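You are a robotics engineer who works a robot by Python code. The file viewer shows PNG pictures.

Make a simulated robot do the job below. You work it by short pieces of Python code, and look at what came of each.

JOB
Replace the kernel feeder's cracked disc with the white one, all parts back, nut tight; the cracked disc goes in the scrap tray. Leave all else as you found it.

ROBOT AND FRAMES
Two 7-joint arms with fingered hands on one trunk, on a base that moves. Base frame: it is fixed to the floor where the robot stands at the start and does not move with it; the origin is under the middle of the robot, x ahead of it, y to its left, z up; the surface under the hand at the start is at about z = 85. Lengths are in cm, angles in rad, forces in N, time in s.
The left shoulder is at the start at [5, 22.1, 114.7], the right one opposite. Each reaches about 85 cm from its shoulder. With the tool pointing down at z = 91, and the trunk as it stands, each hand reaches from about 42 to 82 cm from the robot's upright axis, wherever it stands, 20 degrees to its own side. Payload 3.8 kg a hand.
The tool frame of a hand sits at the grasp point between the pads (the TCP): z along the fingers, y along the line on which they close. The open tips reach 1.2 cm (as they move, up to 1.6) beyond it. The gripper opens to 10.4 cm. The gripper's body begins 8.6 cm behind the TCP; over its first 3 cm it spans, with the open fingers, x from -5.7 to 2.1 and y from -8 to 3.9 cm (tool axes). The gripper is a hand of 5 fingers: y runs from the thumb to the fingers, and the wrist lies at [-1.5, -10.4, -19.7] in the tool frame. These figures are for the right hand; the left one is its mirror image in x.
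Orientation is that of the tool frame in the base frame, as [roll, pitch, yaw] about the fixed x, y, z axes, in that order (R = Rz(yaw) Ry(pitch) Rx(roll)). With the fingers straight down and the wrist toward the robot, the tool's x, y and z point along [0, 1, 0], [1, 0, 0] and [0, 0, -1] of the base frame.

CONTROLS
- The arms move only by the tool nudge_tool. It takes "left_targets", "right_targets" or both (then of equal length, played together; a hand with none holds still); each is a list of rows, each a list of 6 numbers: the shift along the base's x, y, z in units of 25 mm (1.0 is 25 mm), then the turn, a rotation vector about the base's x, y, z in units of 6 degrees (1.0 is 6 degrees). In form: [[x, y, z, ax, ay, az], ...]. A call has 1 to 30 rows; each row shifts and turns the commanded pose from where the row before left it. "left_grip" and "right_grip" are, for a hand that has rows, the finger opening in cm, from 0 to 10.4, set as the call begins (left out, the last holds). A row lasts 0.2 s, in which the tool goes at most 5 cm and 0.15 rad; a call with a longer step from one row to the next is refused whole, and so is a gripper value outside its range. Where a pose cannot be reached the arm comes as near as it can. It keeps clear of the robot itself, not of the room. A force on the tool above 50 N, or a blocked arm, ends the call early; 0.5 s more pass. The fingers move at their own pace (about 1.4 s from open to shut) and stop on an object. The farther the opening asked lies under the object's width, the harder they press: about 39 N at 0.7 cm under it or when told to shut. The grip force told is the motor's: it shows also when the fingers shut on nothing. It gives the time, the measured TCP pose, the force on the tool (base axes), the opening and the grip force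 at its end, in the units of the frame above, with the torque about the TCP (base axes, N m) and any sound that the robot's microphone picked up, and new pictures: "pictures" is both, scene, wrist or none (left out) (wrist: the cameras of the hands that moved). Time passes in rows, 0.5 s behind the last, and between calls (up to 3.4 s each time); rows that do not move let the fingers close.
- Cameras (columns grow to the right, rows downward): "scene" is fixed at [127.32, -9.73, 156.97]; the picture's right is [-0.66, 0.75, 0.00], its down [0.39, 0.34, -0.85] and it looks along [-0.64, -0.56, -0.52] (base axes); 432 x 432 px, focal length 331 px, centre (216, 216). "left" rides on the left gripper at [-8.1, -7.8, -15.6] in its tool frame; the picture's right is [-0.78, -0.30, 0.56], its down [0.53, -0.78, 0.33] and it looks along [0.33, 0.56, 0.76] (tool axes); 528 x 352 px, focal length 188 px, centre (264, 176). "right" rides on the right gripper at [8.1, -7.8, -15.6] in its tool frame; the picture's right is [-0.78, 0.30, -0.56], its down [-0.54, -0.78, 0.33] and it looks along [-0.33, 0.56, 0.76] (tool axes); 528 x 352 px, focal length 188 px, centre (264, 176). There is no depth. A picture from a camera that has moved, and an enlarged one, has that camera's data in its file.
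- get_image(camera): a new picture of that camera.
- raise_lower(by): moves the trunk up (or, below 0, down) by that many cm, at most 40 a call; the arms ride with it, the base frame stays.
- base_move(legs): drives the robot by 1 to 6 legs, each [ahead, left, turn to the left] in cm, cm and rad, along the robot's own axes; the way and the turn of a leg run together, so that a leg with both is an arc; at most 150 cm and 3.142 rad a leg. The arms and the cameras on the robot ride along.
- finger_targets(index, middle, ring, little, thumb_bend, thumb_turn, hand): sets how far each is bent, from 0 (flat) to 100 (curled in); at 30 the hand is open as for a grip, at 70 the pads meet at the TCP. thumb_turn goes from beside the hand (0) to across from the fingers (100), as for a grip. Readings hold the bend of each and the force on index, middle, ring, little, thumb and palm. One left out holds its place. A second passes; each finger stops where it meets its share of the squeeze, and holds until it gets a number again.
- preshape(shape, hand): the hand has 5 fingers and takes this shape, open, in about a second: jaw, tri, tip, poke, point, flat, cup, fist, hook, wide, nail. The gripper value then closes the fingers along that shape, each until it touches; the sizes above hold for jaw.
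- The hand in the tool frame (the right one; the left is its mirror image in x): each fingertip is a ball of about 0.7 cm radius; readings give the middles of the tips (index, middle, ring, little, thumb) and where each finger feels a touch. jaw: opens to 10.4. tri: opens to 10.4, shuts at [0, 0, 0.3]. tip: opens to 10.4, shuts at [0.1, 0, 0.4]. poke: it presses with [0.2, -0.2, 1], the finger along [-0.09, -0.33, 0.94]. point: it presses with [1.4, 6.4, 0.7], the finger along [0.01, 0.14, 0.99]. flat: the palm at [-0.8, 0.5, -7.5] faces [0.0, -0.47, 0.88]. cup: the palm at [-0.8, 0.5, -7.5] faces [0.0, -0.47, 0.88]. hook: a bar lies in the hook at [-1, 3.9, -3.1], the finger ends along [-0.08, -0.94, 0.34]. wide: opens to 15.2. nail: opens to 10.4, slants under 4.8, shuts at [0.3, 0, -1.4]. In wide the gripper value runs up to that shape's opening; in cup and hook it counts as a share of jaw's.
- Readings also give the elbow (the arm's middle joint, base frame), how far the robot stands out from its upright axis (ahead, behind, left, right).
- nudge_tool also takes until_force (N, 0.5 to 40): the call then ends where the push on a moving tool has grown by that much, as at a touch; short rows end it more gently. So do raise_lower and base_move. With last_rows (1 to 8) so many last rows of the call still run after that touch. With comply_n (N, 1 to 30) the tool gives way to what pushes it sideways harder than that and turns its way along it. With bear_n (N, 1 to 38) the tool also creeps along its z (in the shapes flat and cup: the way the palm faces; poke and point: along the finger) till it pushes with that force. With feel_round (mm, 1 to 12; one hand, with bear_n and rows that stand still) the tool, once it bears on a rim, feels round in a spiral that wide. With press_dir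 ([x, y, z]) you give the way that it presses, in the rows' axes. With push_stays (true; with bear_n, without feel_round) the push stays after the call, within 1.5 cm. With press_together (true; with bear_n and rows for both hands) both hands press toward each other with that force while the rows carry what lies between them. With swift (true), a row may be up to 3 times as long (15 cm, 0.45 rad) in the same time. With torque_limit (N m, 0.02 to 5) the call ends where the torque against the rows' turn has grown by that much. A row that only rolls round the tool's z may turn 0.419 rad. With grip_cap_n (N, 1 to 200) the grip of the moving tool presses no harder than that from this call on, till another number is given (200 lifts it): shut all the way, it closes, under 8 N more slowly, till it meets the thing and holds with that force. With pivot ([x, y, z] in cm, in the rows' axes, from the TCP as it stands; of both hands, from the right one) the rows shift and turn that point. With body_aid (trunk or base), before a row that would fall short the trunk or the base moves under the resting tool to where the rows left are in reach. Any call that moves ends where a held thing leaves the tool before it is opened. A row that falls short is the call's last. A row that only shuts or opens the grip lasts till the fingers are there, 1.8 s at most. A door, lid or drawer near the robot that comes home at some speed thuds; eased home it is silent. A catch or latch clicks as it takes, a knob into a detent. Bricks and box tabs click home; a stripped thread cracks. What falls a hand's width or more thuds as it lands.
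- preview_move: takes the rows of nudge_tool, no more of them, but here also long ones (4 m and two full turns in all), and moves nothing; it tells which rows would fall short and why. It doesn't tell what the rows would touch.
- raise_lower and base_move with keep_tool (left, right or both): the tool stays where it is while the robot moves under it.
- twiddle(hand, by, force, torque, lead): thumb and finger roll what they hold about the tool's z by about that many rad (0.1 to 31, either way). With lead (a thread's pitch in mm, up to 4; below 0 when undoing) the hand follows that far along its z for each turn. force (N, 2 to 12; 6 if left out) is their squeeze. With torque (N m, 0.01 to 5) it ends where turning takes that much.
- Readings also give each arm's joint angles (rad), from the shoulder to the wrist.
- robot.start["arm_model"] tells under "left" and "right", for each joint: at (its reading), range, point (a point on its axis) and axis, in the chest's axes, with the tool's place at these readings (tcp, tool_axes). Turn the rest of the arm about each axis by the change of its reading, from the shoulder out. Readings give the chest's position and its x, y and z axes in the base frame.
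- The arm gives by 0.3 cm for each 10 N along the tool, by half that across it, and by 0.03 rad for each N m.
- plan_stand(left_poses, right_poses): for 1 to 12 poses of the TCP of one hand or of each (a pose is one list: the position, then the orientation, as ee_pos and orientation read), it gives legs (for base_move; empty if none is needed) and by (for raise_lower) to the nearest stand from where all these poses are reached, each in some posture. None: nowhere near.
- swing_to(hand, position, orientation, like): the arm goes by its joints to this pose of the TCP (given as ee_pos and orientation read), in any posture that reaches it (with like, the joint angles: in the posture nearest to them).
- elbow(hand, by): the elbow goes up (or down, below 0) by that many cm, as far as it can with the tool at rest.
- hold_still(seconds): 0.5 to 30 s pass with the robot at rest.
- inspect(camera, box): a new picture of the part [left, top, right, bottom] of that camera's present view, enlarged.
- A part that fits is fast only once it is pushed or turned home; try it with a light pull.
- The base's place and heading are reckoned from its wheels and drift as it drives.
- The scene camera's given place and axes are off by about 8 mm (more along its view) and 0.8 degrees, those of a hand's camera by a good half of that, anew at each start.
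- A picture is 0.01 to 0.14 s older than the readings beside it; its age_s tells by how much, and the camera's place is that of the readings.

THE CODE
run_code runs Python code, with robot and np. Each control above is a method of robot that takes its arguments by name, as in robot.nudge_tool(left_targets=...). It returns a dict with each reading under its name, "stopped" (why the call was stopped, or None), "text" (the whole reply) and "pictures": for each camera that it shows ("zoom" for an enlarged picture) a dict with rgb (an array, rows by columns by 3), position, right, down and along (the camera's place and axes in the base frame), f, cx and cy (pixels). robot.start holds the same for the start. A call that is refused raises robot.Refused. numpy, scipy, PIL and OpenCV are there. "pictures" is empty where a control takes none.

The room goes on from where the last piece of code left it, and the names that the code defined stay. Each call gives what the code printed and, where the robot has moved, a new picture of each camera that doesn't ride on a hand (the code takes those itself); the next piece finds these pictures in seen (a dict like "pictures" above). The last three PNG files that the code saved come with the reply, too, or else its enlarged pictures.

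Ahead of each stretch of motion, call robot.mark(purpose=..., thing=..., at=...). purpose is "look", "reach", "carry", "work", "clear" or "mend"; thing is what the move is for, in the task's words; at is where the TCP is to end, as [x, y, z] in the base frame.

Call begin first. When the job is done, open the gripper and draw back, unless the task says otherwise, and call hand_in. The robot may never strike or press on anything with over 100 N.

Request:
begin()

```text
The code runs in /workdir/runs/start0.
clock: 0.0
left_ee_pos: [49.61, -9.04, 110.16]
left_orientation: [-3.14, 0.0, 1.571]
left_contact_force: [1.3, 0.9, -0.4]
left_wrist_torque: [0.01, 0.01, 0.01]
left_grip_width: 10.39
left_grasp_force: 0.1
left_shape: jaw
left_bend: [30.0, 30.0, 30.0, 30.0, 30.0, 97.0]
left_finger forces: [0.0, 0.0, 0.0, 0.0, 0.0, 0.1]
left_fingertips: [[-0.58, 5.82, 0.34], [1.12, 5.93, 0.39], [2.75, 5.96, -0.01], [4.35, 5.77, -1.81], [-0.01, -5.92, 0.14]]
left_joint angles: [1.539, -0.017, -0.948, 1.592, 0.649, -2.011, 1.112]
left_elbow: [34.03, 19.38, 111.17]
right_ee_pos: [33.33, -49.48, 110.1]
right_orientation: [-3.141, 0.001, 1.572]
right_contact_force: [-0.7, -0.5, 0.4]
right_wrist_torque: [0.02, 0.0, 0.01]
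right_grip_width: 10.36
right_grasp_force: 0.1
right_shape: jaw
right_bend: [30.0, 30.0, 30.0, 30.0, 30.0, 97.0]
right_finger forces: [0.0, 0.0, 0.0, 0.1, 0.1, 0.0]
right_fingertips: [[0.6, 5.79, 0.25], [-1.14, 5.92, 0.34], [-2.84, 5.86, 0.0], [-4.36, 5.65, -1.9], [0.0, -5.94, 0.16]]
right_joint angles: [0.026, 1.047, 1.072, 2.059, 1.337, -1.944, 0.021]
right_elbow: [4.7, -48.4, 102.37]
trunk travel left (down, up): [-22.5, 23.1]
robot x, y, heading: [-0.23, -0.04, -0.003]
stands out: [57.2, 37.7, 33.0, 55.7]
chest position: [1.04, -0.06, 115.32]
chest axes: [[0.99, 0.0, -0.141], [0.0, 1.0, 0.0001], [0.141, -0.0001, 0.99]]
at 0 s; pictures: scene
```

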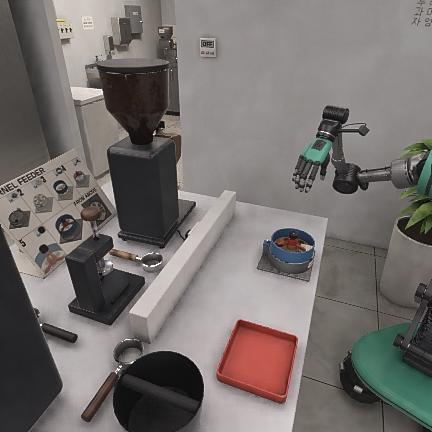

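```python
from PIL import Image
import json
def save(p,name,scale=1):
    im=Image.fromarray(np.asarray(p['rgb']).astype(np.uint8))
    if scale!=1: im=im.resize((int(im.width*scale),int(im.height*scale)),Image.LANCZOS)
    im.save(name)
r=robot.inspect(camera='scene',box=[0,140,130,290]); print(r['text']); save(r['pictures']['zoom'],'a.png',2)
print(r['pictures']['zoom']['rgb'].shape)
r=robot.inspect(camera='scene',box=[250,215,325,290]); save(r['pictures']['zoom'],'b.png',2)
print({k:v for k,v in r['pictures']['zoom'].items() if k!='rgb'})
print(robot.start.keys())
print(robot.start['arm_model'])
```

```text
2.88 times; it has an f, cx and cy of its own
(432, 432, 3)
{'position': array([127.32,  -9.73, 156.97]), 'right': array([-0.6562,  0.7546,  0.    ]), 'down': array([ 0.3941,  0.3427, -0.8528]), 'along': array([-0.6435, -0.5596, -0.5223]), 'f': 1906.6, 'cx': -195.8, 'cy': 5.8, 'age_s': 0.021}
dict_keys(['stopped', 'text', 'clock', 'left_ee_pos', 'left_orientation', 'left_contact_force', 'left_wrist_torque', 'left_grip_width', 'left_grasp_force', 'left_shape', 'left_bend', 'left_finger forces', 'left_fingertips', 'left_joint angles', 'left_elbow', 'right_ee_pos', 'right_orientation', 'right_contact_force', 'right_wrist_torque', 'right_grip_width', 'right_grasp_force', 'right_shape', 'right_bend', 'right_finger forces', 'right_fingertips', 'right_joint angles', 'right_elbow', 'trunk travel left (down, up)', 'robot x, y, heading', 'stands out', 'chest position', 'chest axes', 'pictures', 'arm_model'])
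{'left': {'at': [1.53955, -0.0178, -0.94754, 1.59139, 0.65014, -2.0101, 1.11143], 'range': [[-1.15192, 2.96706], [-0.40143, 2.56563], [-2.56563, 2.56563], [0.03491, 2.51327], [-2.86234, 2.86234], [-2.00713, 2.00713], [-3.00197, 3.00197]], 'point': [[3.97, 15.22, 0.02], [3.97, 22.13, 0.02], [12.73, 21.97, -0.25], [33.17, 19.2, 0.84], [35.94, 10.59, 6.92], [35.56, -7.5, 19.96], [39.45, -7.5, 16.07]], 'axis': [[0.0, -1.0, 0.0001], [0.031, 0.0001, 0.9995], [-0.9994, 0.0179, 0.031], [-0.0356, -0.5838, -0.8111], [0.0171, 0.8112, -0.5845], [-0.6332, -0.4437, -0.6342], [-0.7076, -0.0002, 0.7066]], 'slides': [False, False, False, False, False, False, False], 'tcp': [48.66, -9.0, 1.89], 'tool_axes': [[-0.0004, 1.0, -0.0001], [0.9902, 0.0004, 0.1399], [0.1399, 0.0, -0.9902]]}, 'right': {'at': [0.0267, 1.04702, 1.07146, 2.05949, 1.3371, -1.94465, 0.02042], 'range': [[-1.15192, 2.96706], [-0.40143, 2.56563], [-2.56563, 2.56563], [0.03491, 2.51327], [-2.86234, 2.86234], [-2.00713, 2.00713], [-3.00197, 3.00197]], 'point': [[3.97, -15.19, 0.03], [3.97, -22.09, 0.03], [4.09, -29.68, -4.35], [5.72, -48.68, -12.29], [10.57, -51.35, -2.89], [19.45, -50.93, 17.56], [23.35, -50.93, 13.68]], 'axis': [[0.0, -1.0, 0.0001], [-0.9996, 0.0, -0.0269], [0.0134, -0.866, -0.4999], [-0.8888, -0.2394, 0.3909], [0.3983, 0.0188, 0.9171], [0.015, -0.9998, 0.014], [0.7084, 0.0007, -0.7058]], 'slides': [False, False, False, False, False, False, False], 'tcp': [32.57, -49.42, -0.5], 'tool_axes': [[-0.0006, 1.0, 0.0004], [0.99, 0.0005, 0.1409], [0.1409, 0.0005, -0.99]]}}
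at 0 s; pictures: a.png, b.png
```

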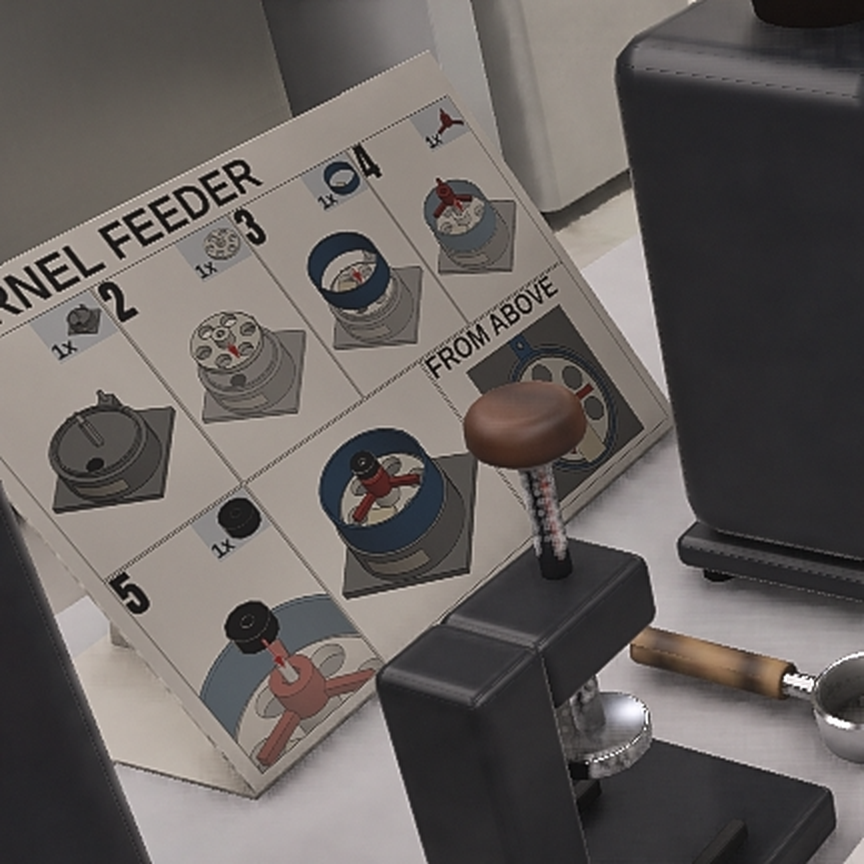

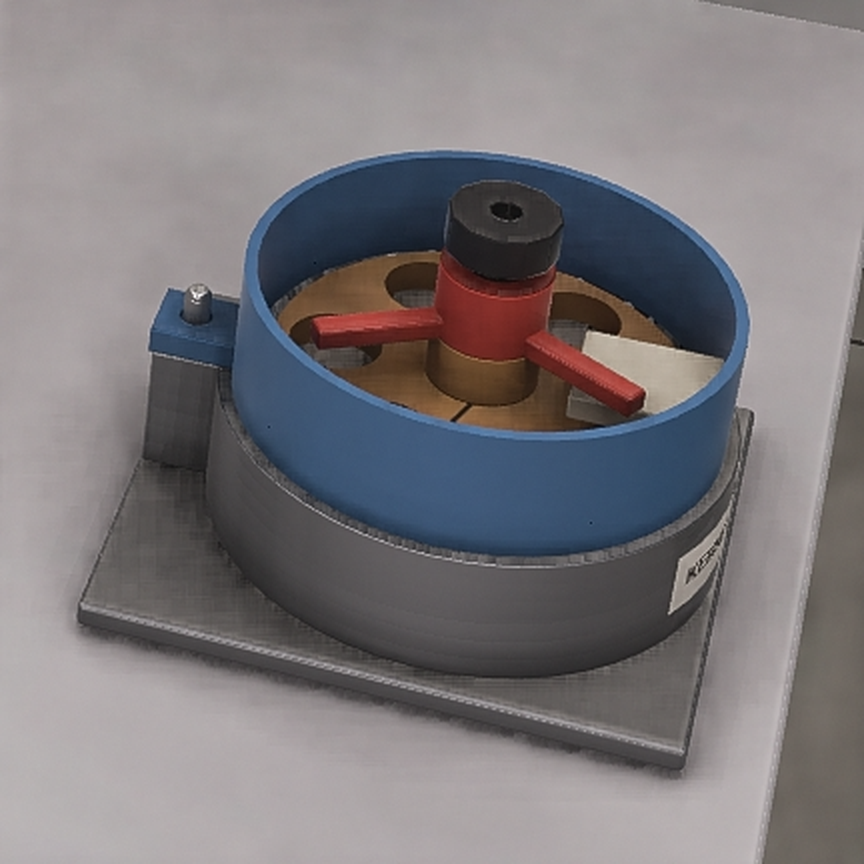

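```python
for c in ['left','right']:
    r=robot.get_image(camera=c); p=r['pictures'][c]; save(p,c+'.png',2); print({k:v for k,v in p.items() if k!='rgb'})
r=robot.get_image(camera='scene'); save(r['pictures']['scene'],'s.png',2.5)
```

```text
{'position': array([ 41.81, -17.25, 125.72]), 'right': array([-0.2966, -0.7769, -0.5554]), 'down': array([-0.7775,  0.5341, -0.3319]), 'along': array([ 0.5545,  0.3334, -0.7625]), 'f': 188.0, 'cx': 264.0, 'cy': 176.0, 'age_s': 0.017}
{'position': array([ 25.59, -41.44, 125.57]), 'right': array([ 0.298 , -0.7753,  0.5569]), 'down': array([-0.7757, -0.5368, -0.332 ]), 'along': array([ 0.5563, -0.333 , -0.7614]), 'f': 188.0, 'cx': 264.0, 'cy': 176.0, 'age_s': 0.015}
at 0 s; pictures: left.png, right.png, s.png
```

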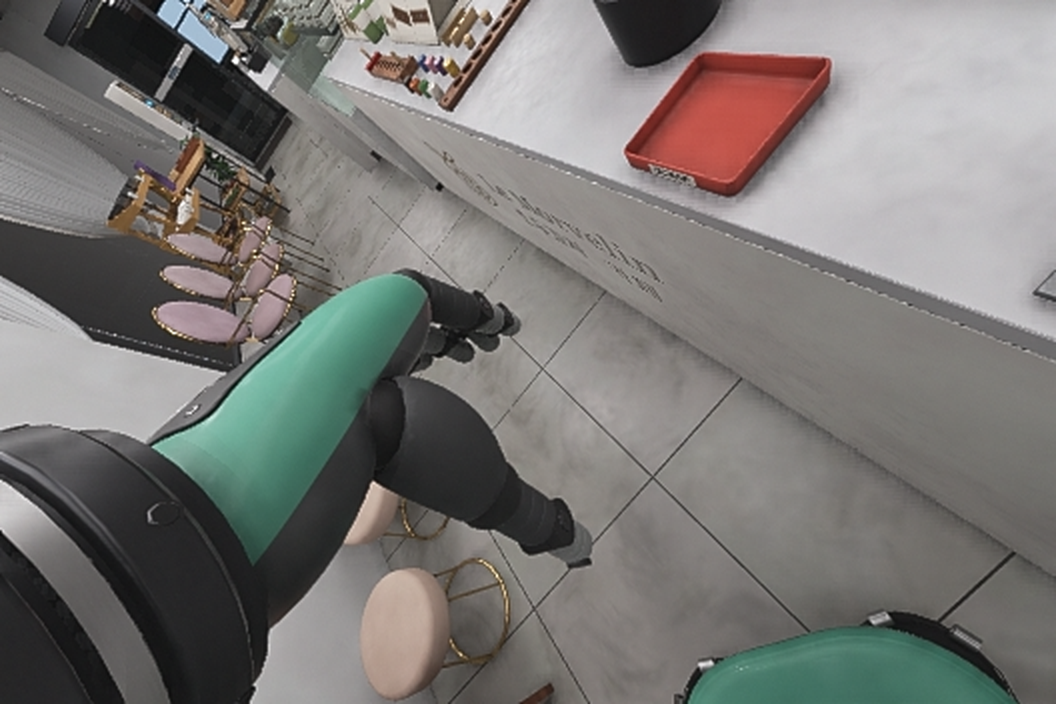

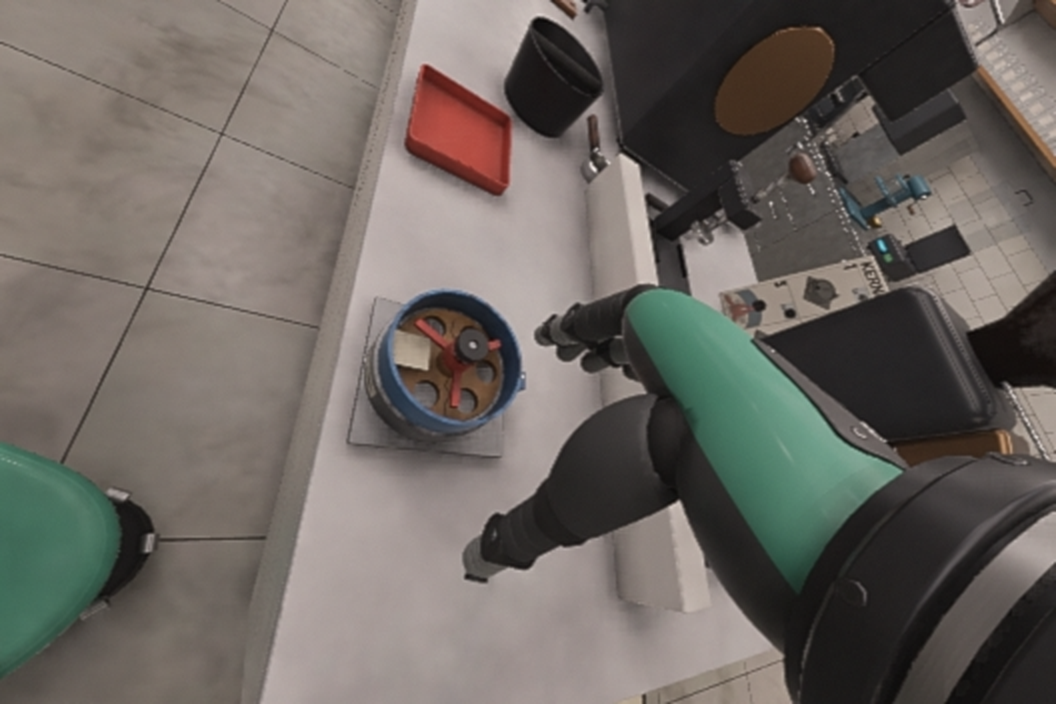

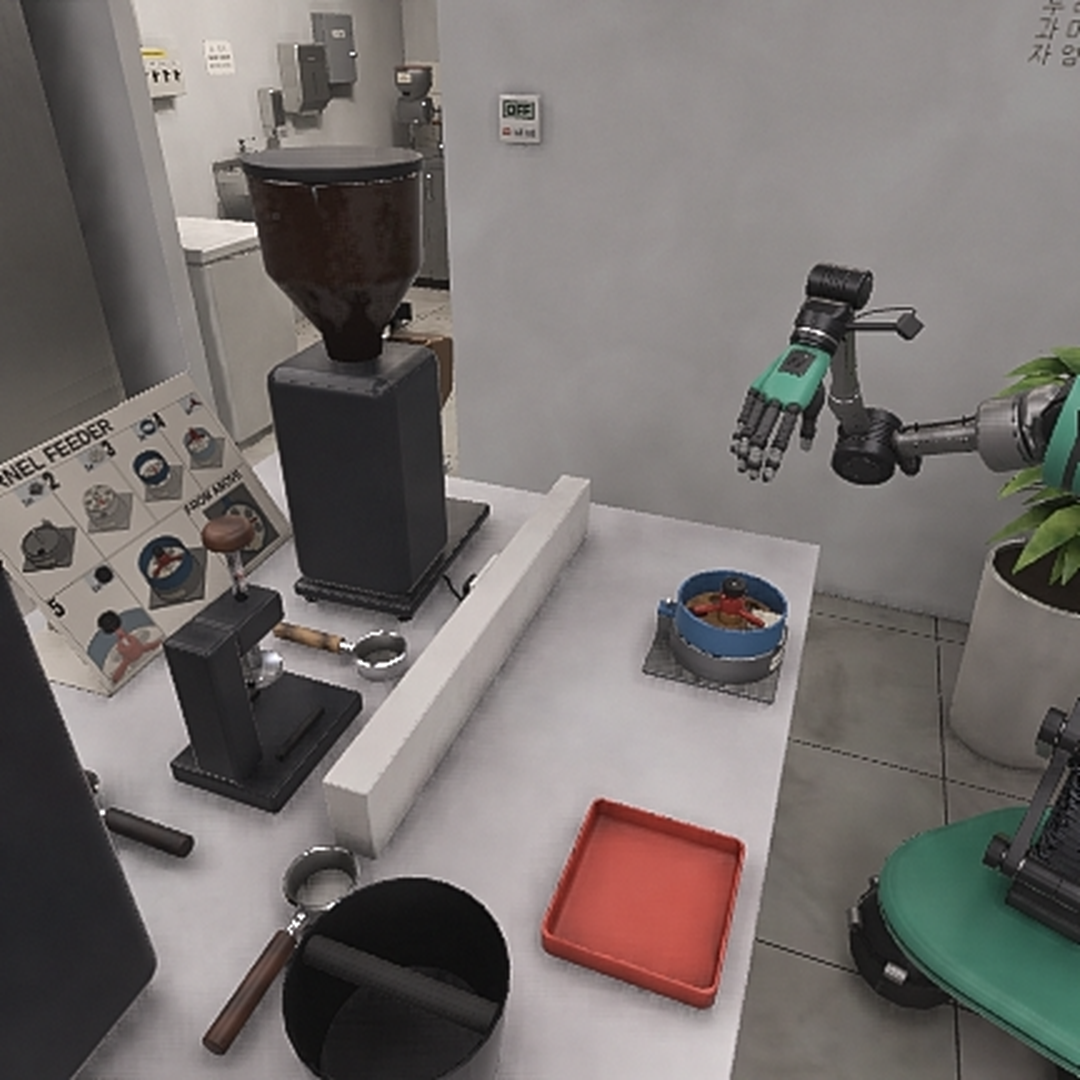

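```python
def zoom(cam,box,name,scale=2):
    r=robot.inspect(camera=cam,box=box); p=r['pictures']['zoom']; save(p,name,scale); return p
z1=zoom('scene',[150,185,250,285],'a.png')
z2=zoom('scene',[50,155,122,227],'b.png')
z3=zoom('right',[160,130,280,240],'c.png')
```

```text
at 0 s; pictures: a.png, b.png, c.png
```

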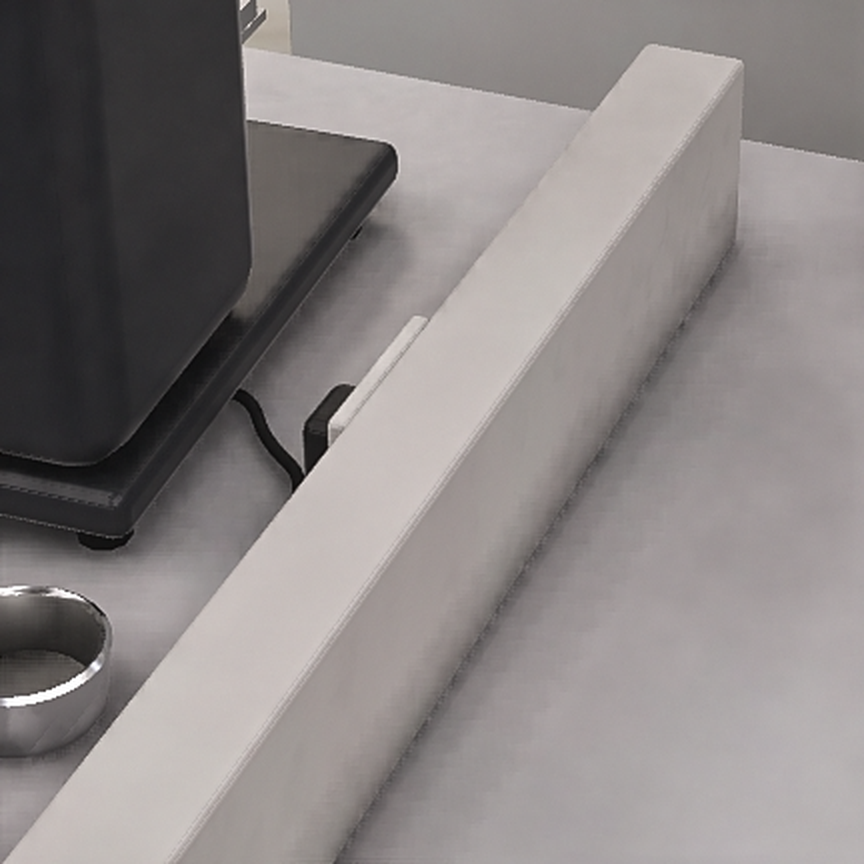

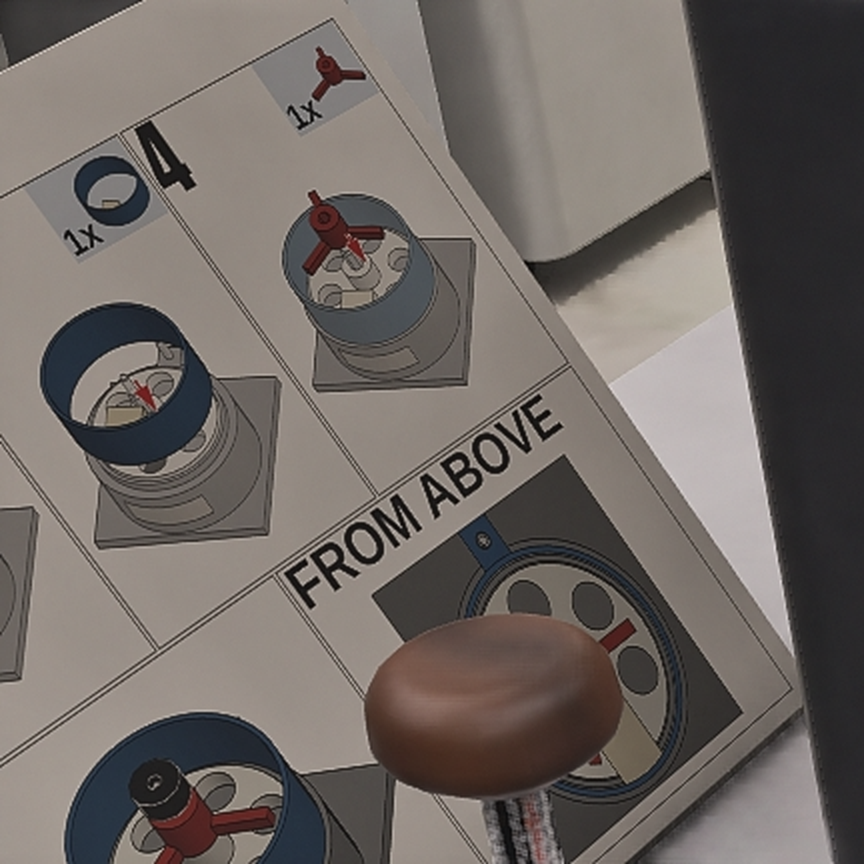

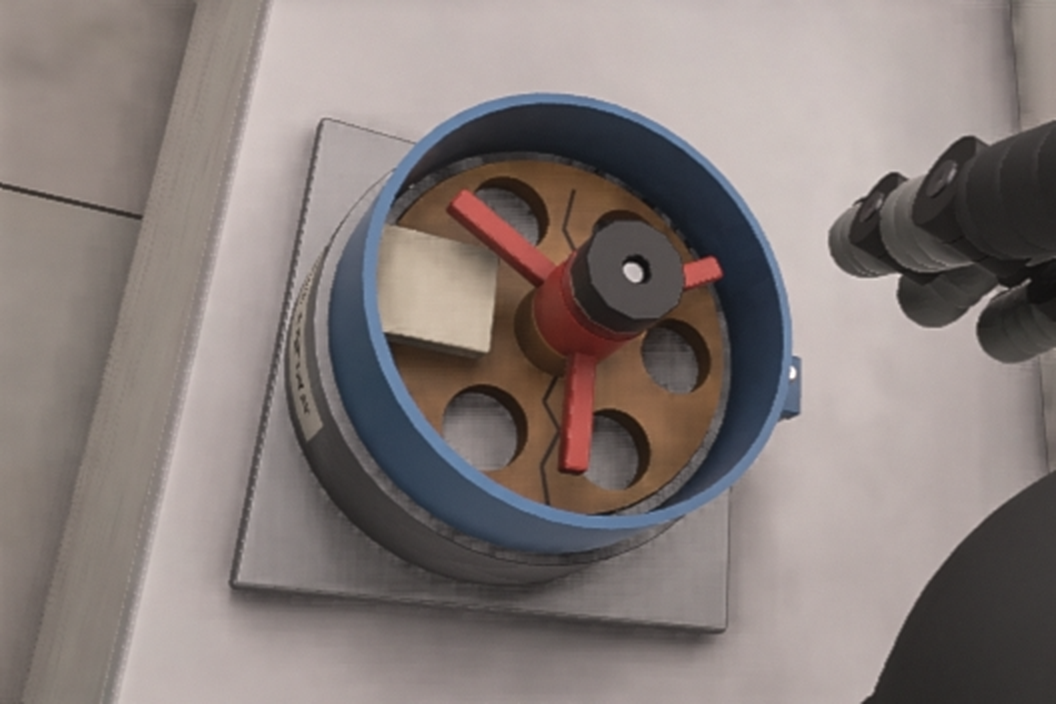

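```python
def ray(p,u,v):
    d=np.array(p['along'])+np.array(p['right'])*(u-p['cx'])/p['f']+np.array(p['down'])*(v-p['cy'])/p['f']
    return np.array(p['position'],float),d/np.linalg.norm(d)
def hit(p,u,v,z):
    o,d=ray(p,u,v); return o+d*(z-o[2])/d[2]
def proj(p,X):
    X=np.asarray(X,float)-np.array(p['position']); w=X@np.array(p['along'])
    return np.stack([p['cx']+p['f']*(X@np.array(p['right']))/w,p['cy']+p['f']*(X@np.array(p['down']))/w],-1)
def tri(*obs):
    A=np.zeros((3,3));b=np.zeros(3)
    for p,u,v in obs:
        o,d=ray(p,u,v);M=np.eye(3)-np.outer(d,d);A+=M;b+=M@o
    X=np.linalg.solve(A,b)
    return X,[np.linalg.norm(np.cross(X-ray(*ob)[0],ray(*ob)[1])) for ob in obs]
S0=robot.get_image(camera='scene')['pictures']['scene']
L0=robot.get_image(camera='left')['pictures']['left']
R0=robot.get_image(camera='right')['pictures']['right']
for n,(u,v) in dict(corner=(820,546),edge=(735,1080),tray1=(598,800),tray2=(745,843),tray3=(712,1005),tray4=(543,945),pl1=(642,672),pl2=(772,703),beam1=(375,858),beam2=(590,530),bin=(400,1060),tamp=(280,810),grind=(410,620),board=(110,695),board2=(290,540)).items():
    print(n,hit(S0,u/2.5,v/2.5,85).round(1))
for n,(u,v) in dict(t1=(735,195),t2=(627,160),e1=(450,112),e2=(1056,330),pl=(1035,293),far=(330,85)).items():
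    print(n,hit(L0,u/2,v/2,85).round(1))
z=zoom('left',[150,0,300,100],'a.png')
z=zoom('left',[290,0,440,100],'b.png')
z=zoom('right',[240,0,480,180],'c.png')
```

```text
corner [  9.8 -50.8  85. ]
edge [ 91.2 -20.3  85. ]
tray1 [ 75.8 -46.1  85. ]
tray2 [ 70.3 -31.   85. ]
tray3 [ 87.2 -24.8  85. ]
tray4 [ 92.6 -39.5  85. ]
pl1 [ 55.  -54.8  85. ]
pl2 [ 49.1 -39.   85. ]
beam1 [ 96.7 -58.7  85. ]
beam2 [ 30.6 -82.6  85. ]
bin [107.9 -41.8  85. ]
tamp [ 99.6 -71.3  85. ]
grind [ 67.5 -86.5  85. ]
board [ 103.2 -103.4   85. ]
board2 [  66.  -118.3   85. ]
t1 [ 73.2 -31.1  85. ]
t2 [ 89.9 -25.2  85. ]
e1 [145.8  -2.9  85. ]
e2 [ 46.7 -38.3  85. ]
pl [ 49.5 -39.5  85. ]
far [261.2  45.9  85. ]
at 0 s; pictures: a.png, b.png, c.png
```

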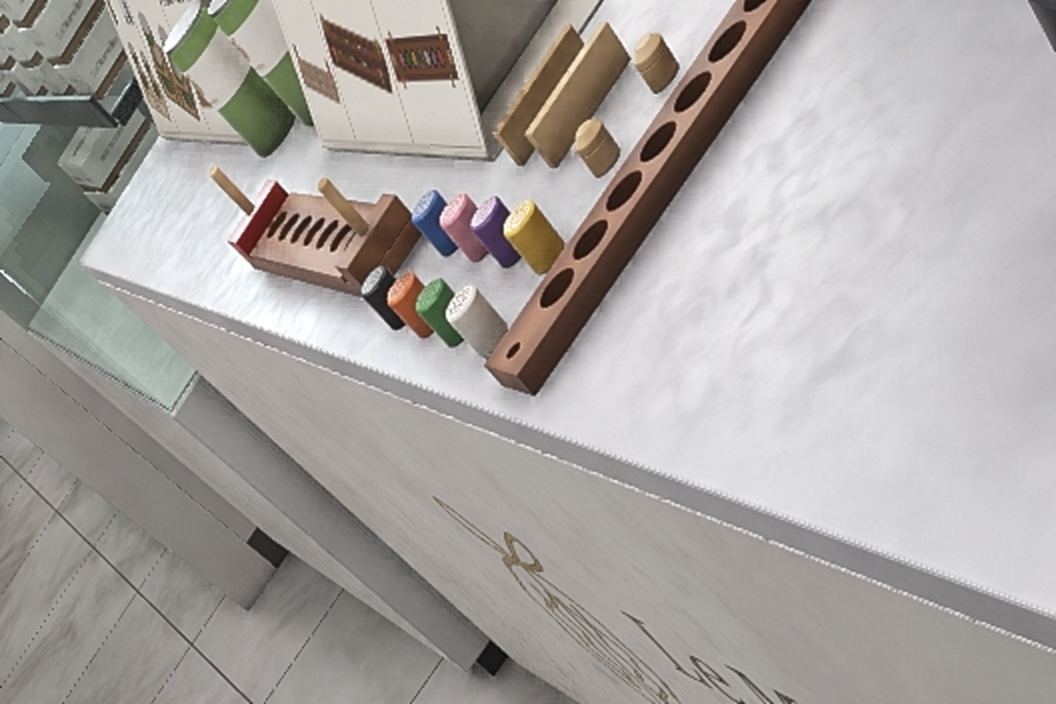

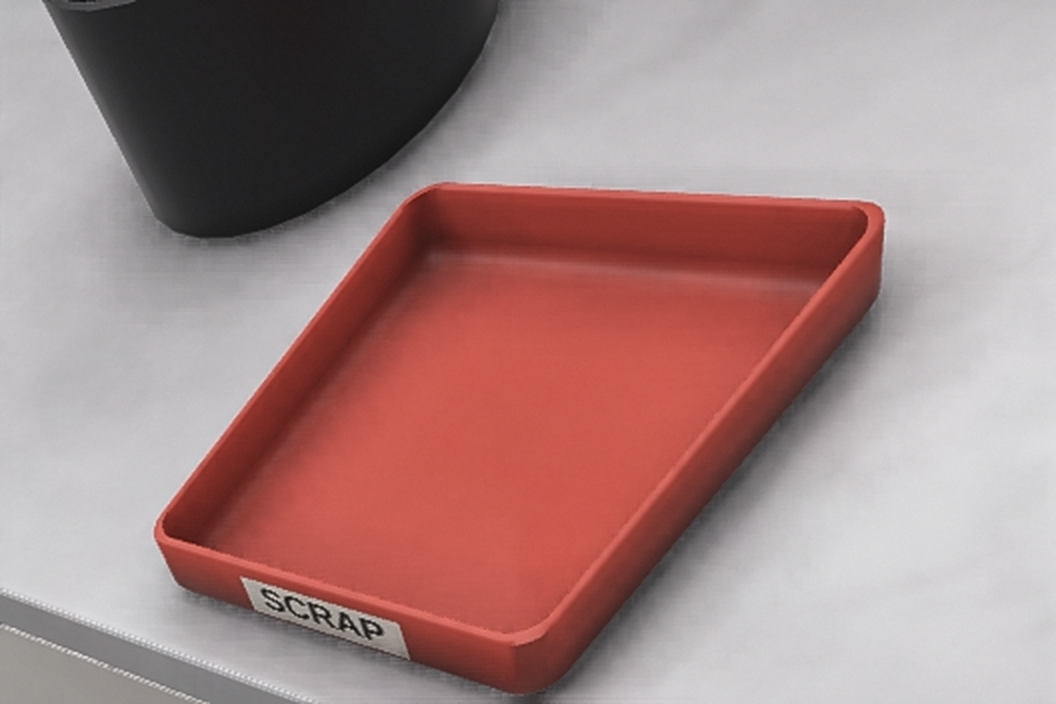

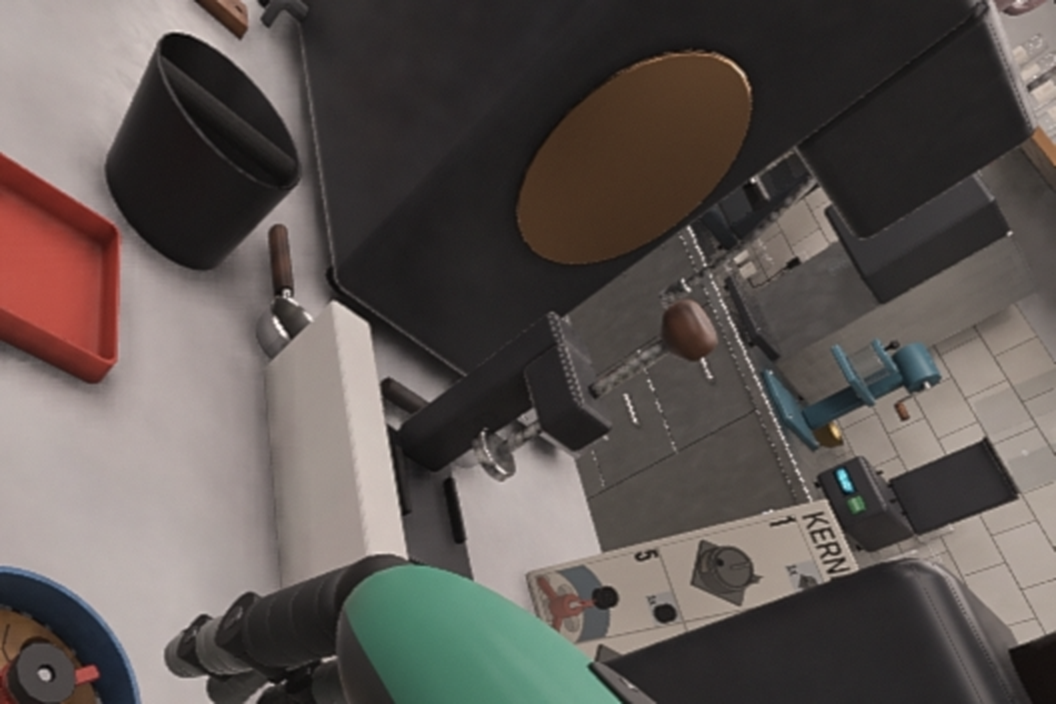

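```python
z=zoom('scene',[190,180,340,330],'a.png')
z=zoom('scene',[0,250,182,432],'b.png')
z=zoom('right',[110,170,380,352],'c.png')
```

```text
at 0 s; pictures: a.png, b.png, c.png
```

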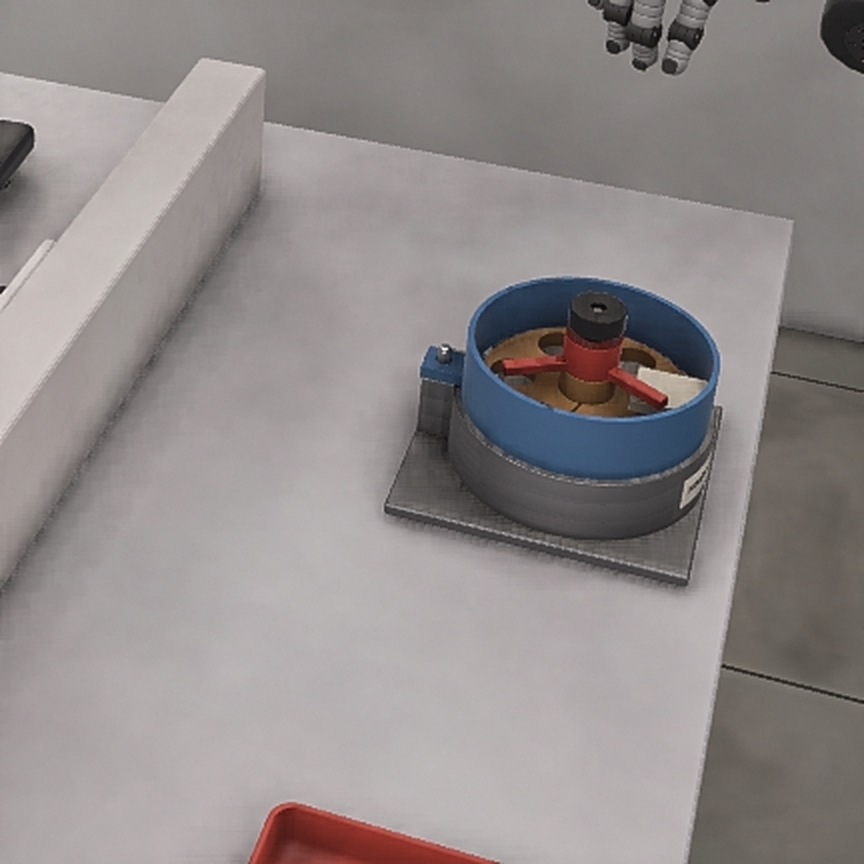

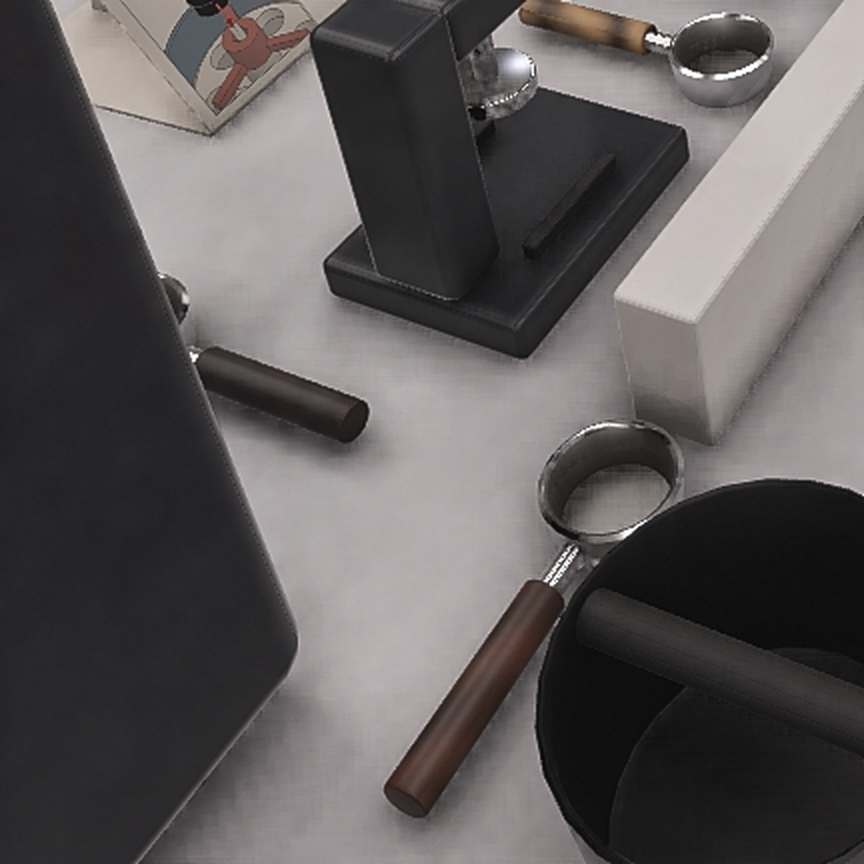

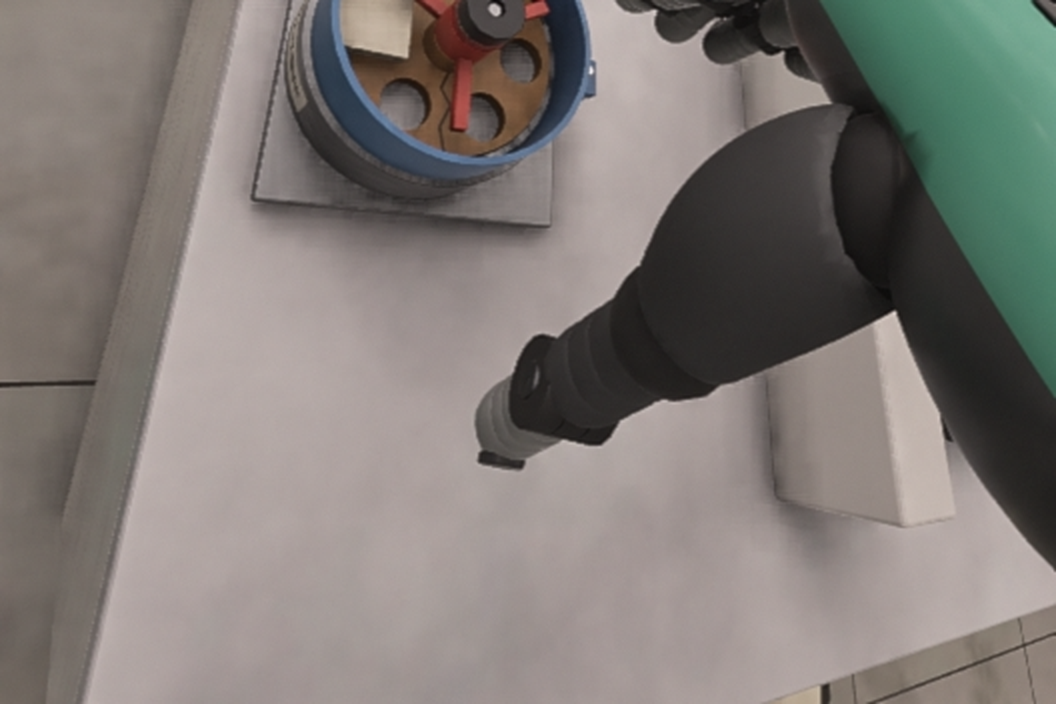

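```python
z=zoom('right',[380,0,528,150],'a.png')
z=zoom('scene',[40,0,200,160],'b.png')
z=zoom('left',[0,0,200,180],'c.png')
```

```text
at 0 s; pictures: a.png, b.png, c.png
```

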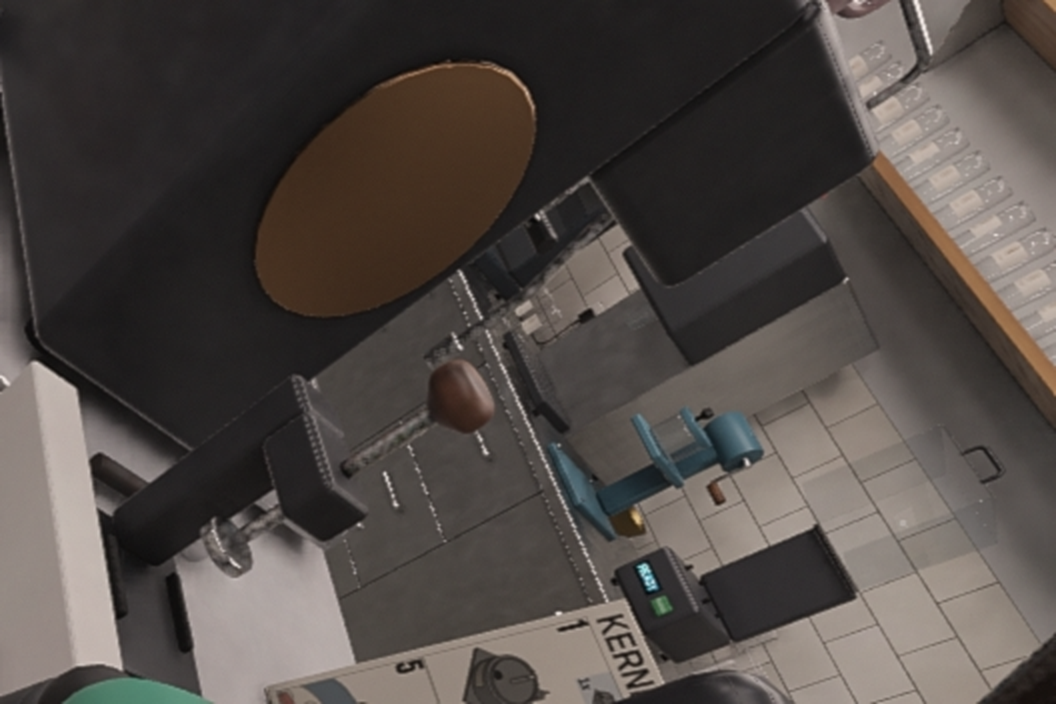

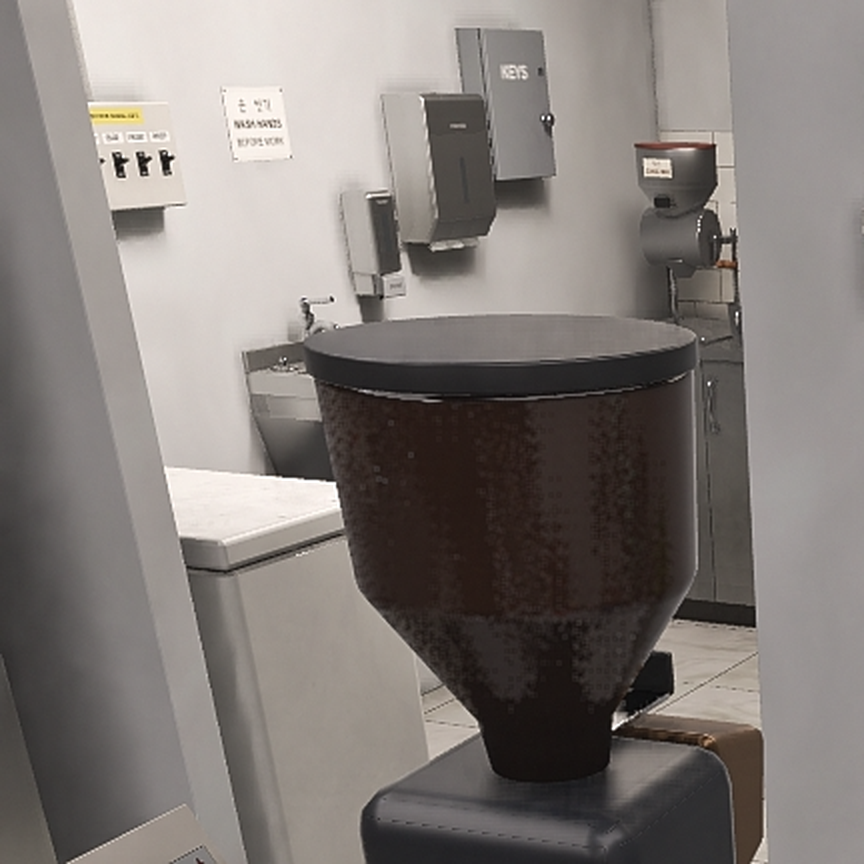

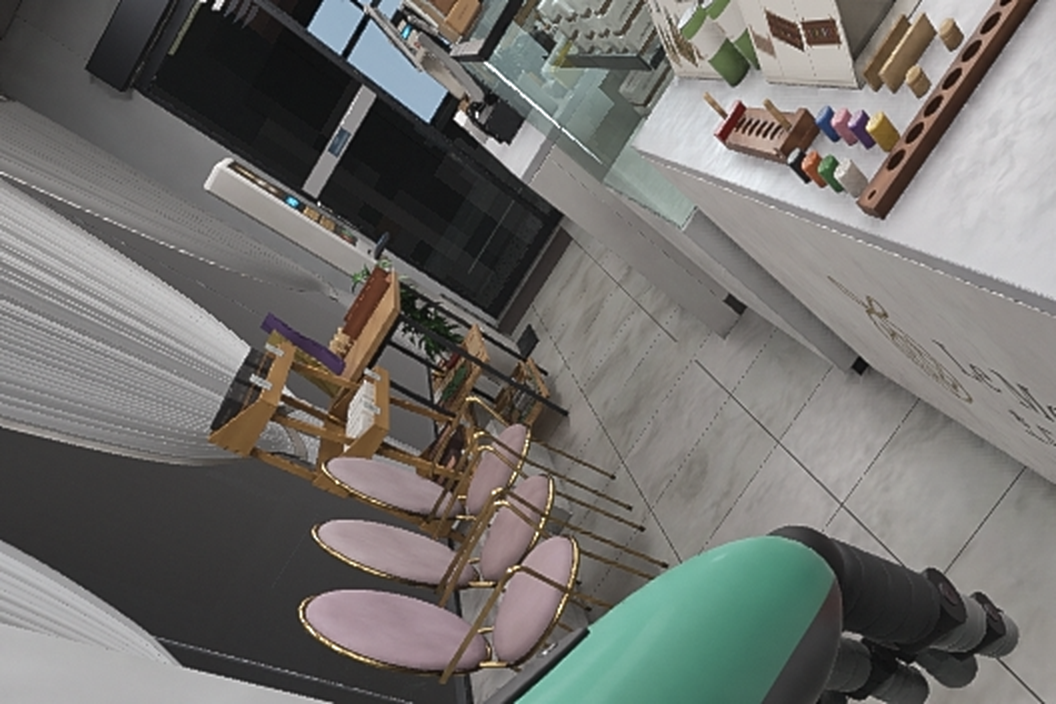

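```python
z=zoom('left',[0,120,330,352],'a.png')
z=zoom('right',[200,0,330,100],'b.png')
z=zoom('scene',[100,340,215,432],'c.png')
```

```text
at 0 s; pictures: a.png, b.png, c.png
```

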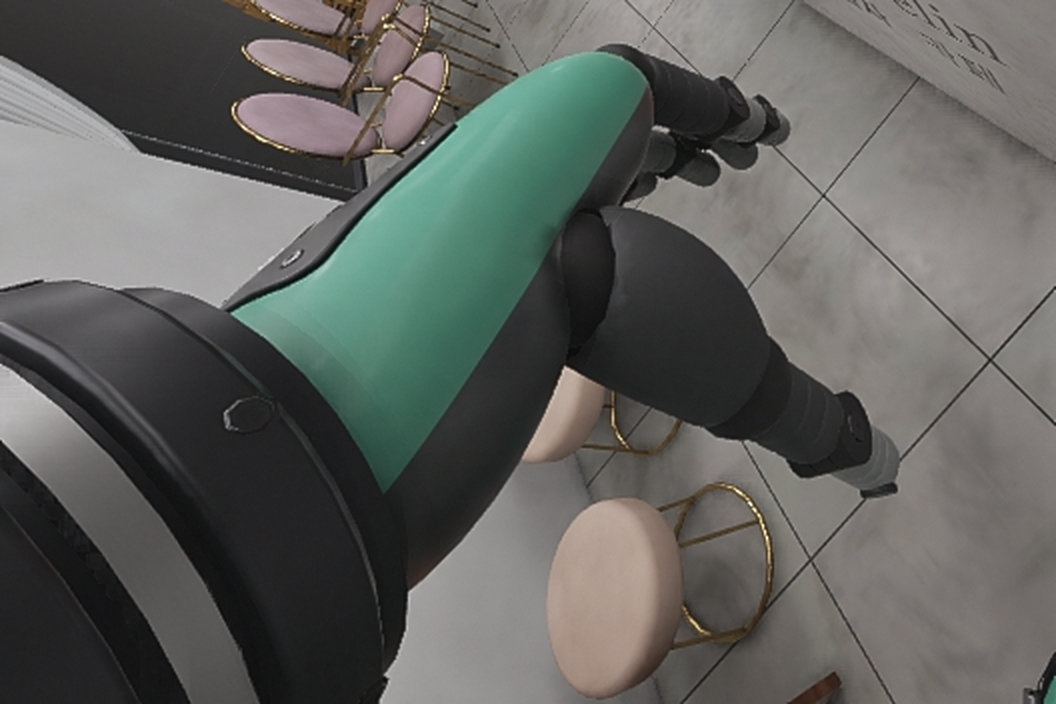

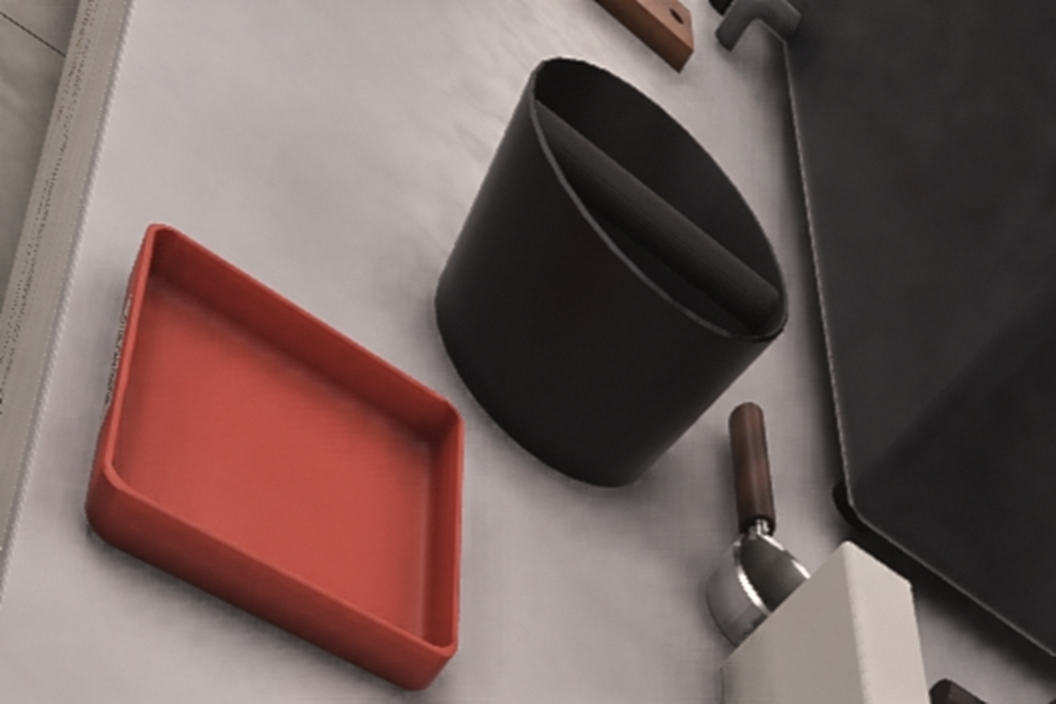

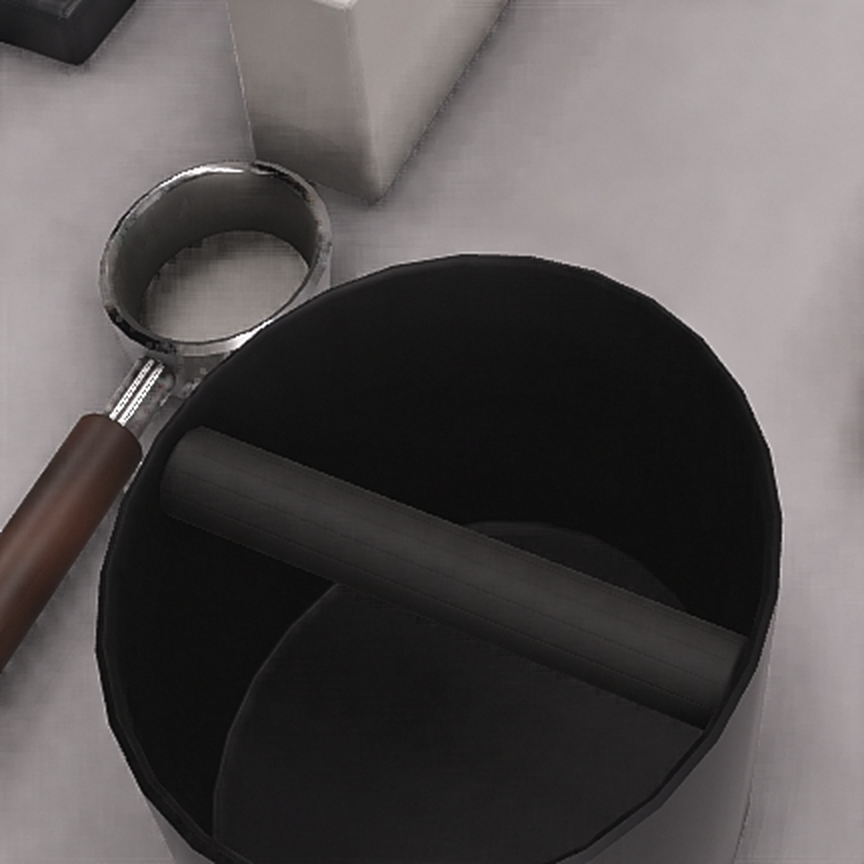

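```python
import cv2
def ortho(p,z,x0,x1,y0,y1,s):
    xs=np.arange(x0,x1,1/s); ys=np.arange(y1,y0,-1/s)
    X,Y=np.meshgrid(xs,ys); P=np.stack([X,Y,np.full_like(X,z)],-1)
    w=(P-np.array(p['position']))@np.array(p['along'])
    uv=proj(p,P).astype(np.float32); uv[w<1]=-100
    return cv2.remap(np.asarray(p['rgb']).astype(np.uint8),uv[...,0]-0.5,uv[...,1]-0.5,cv2.INTER_CUBIC)
def grid(im,x0,x1,y0,y1,s,step=20):
    im=im.copy()
    for x in np.arange(np.ceil(x0/step)*step,x1,step):
        u=int((x-x0)*s); cv2.line(im,(u,0),(u,im.shape[0]),(255,255,0),1); cv2.putText(im,'%g'%x,(u+2,12),0,0.4,(255,255,0),1)
    for y in np.arange(np.ceil(y0/step)*step,y1,step):
        v=int((y1-y)*s); cv2.line(im,(0,v),(im.shape[1],v),(255,255,0),1); cv2.putText(im,'%g'%y,(2,v-2),0,0.4,(255,255,0),1)
    return im
for p,n in [(S0,'a'),(R0,'b'),(L0,'c')]:
    Image.fromarray(grid(ortho(p,85,-10,190,-140,20,5),-10,190,-140,20,5)).save(n+'.png')
```

```text
at 0 s; pictures: a.png, b.png, c.png
```

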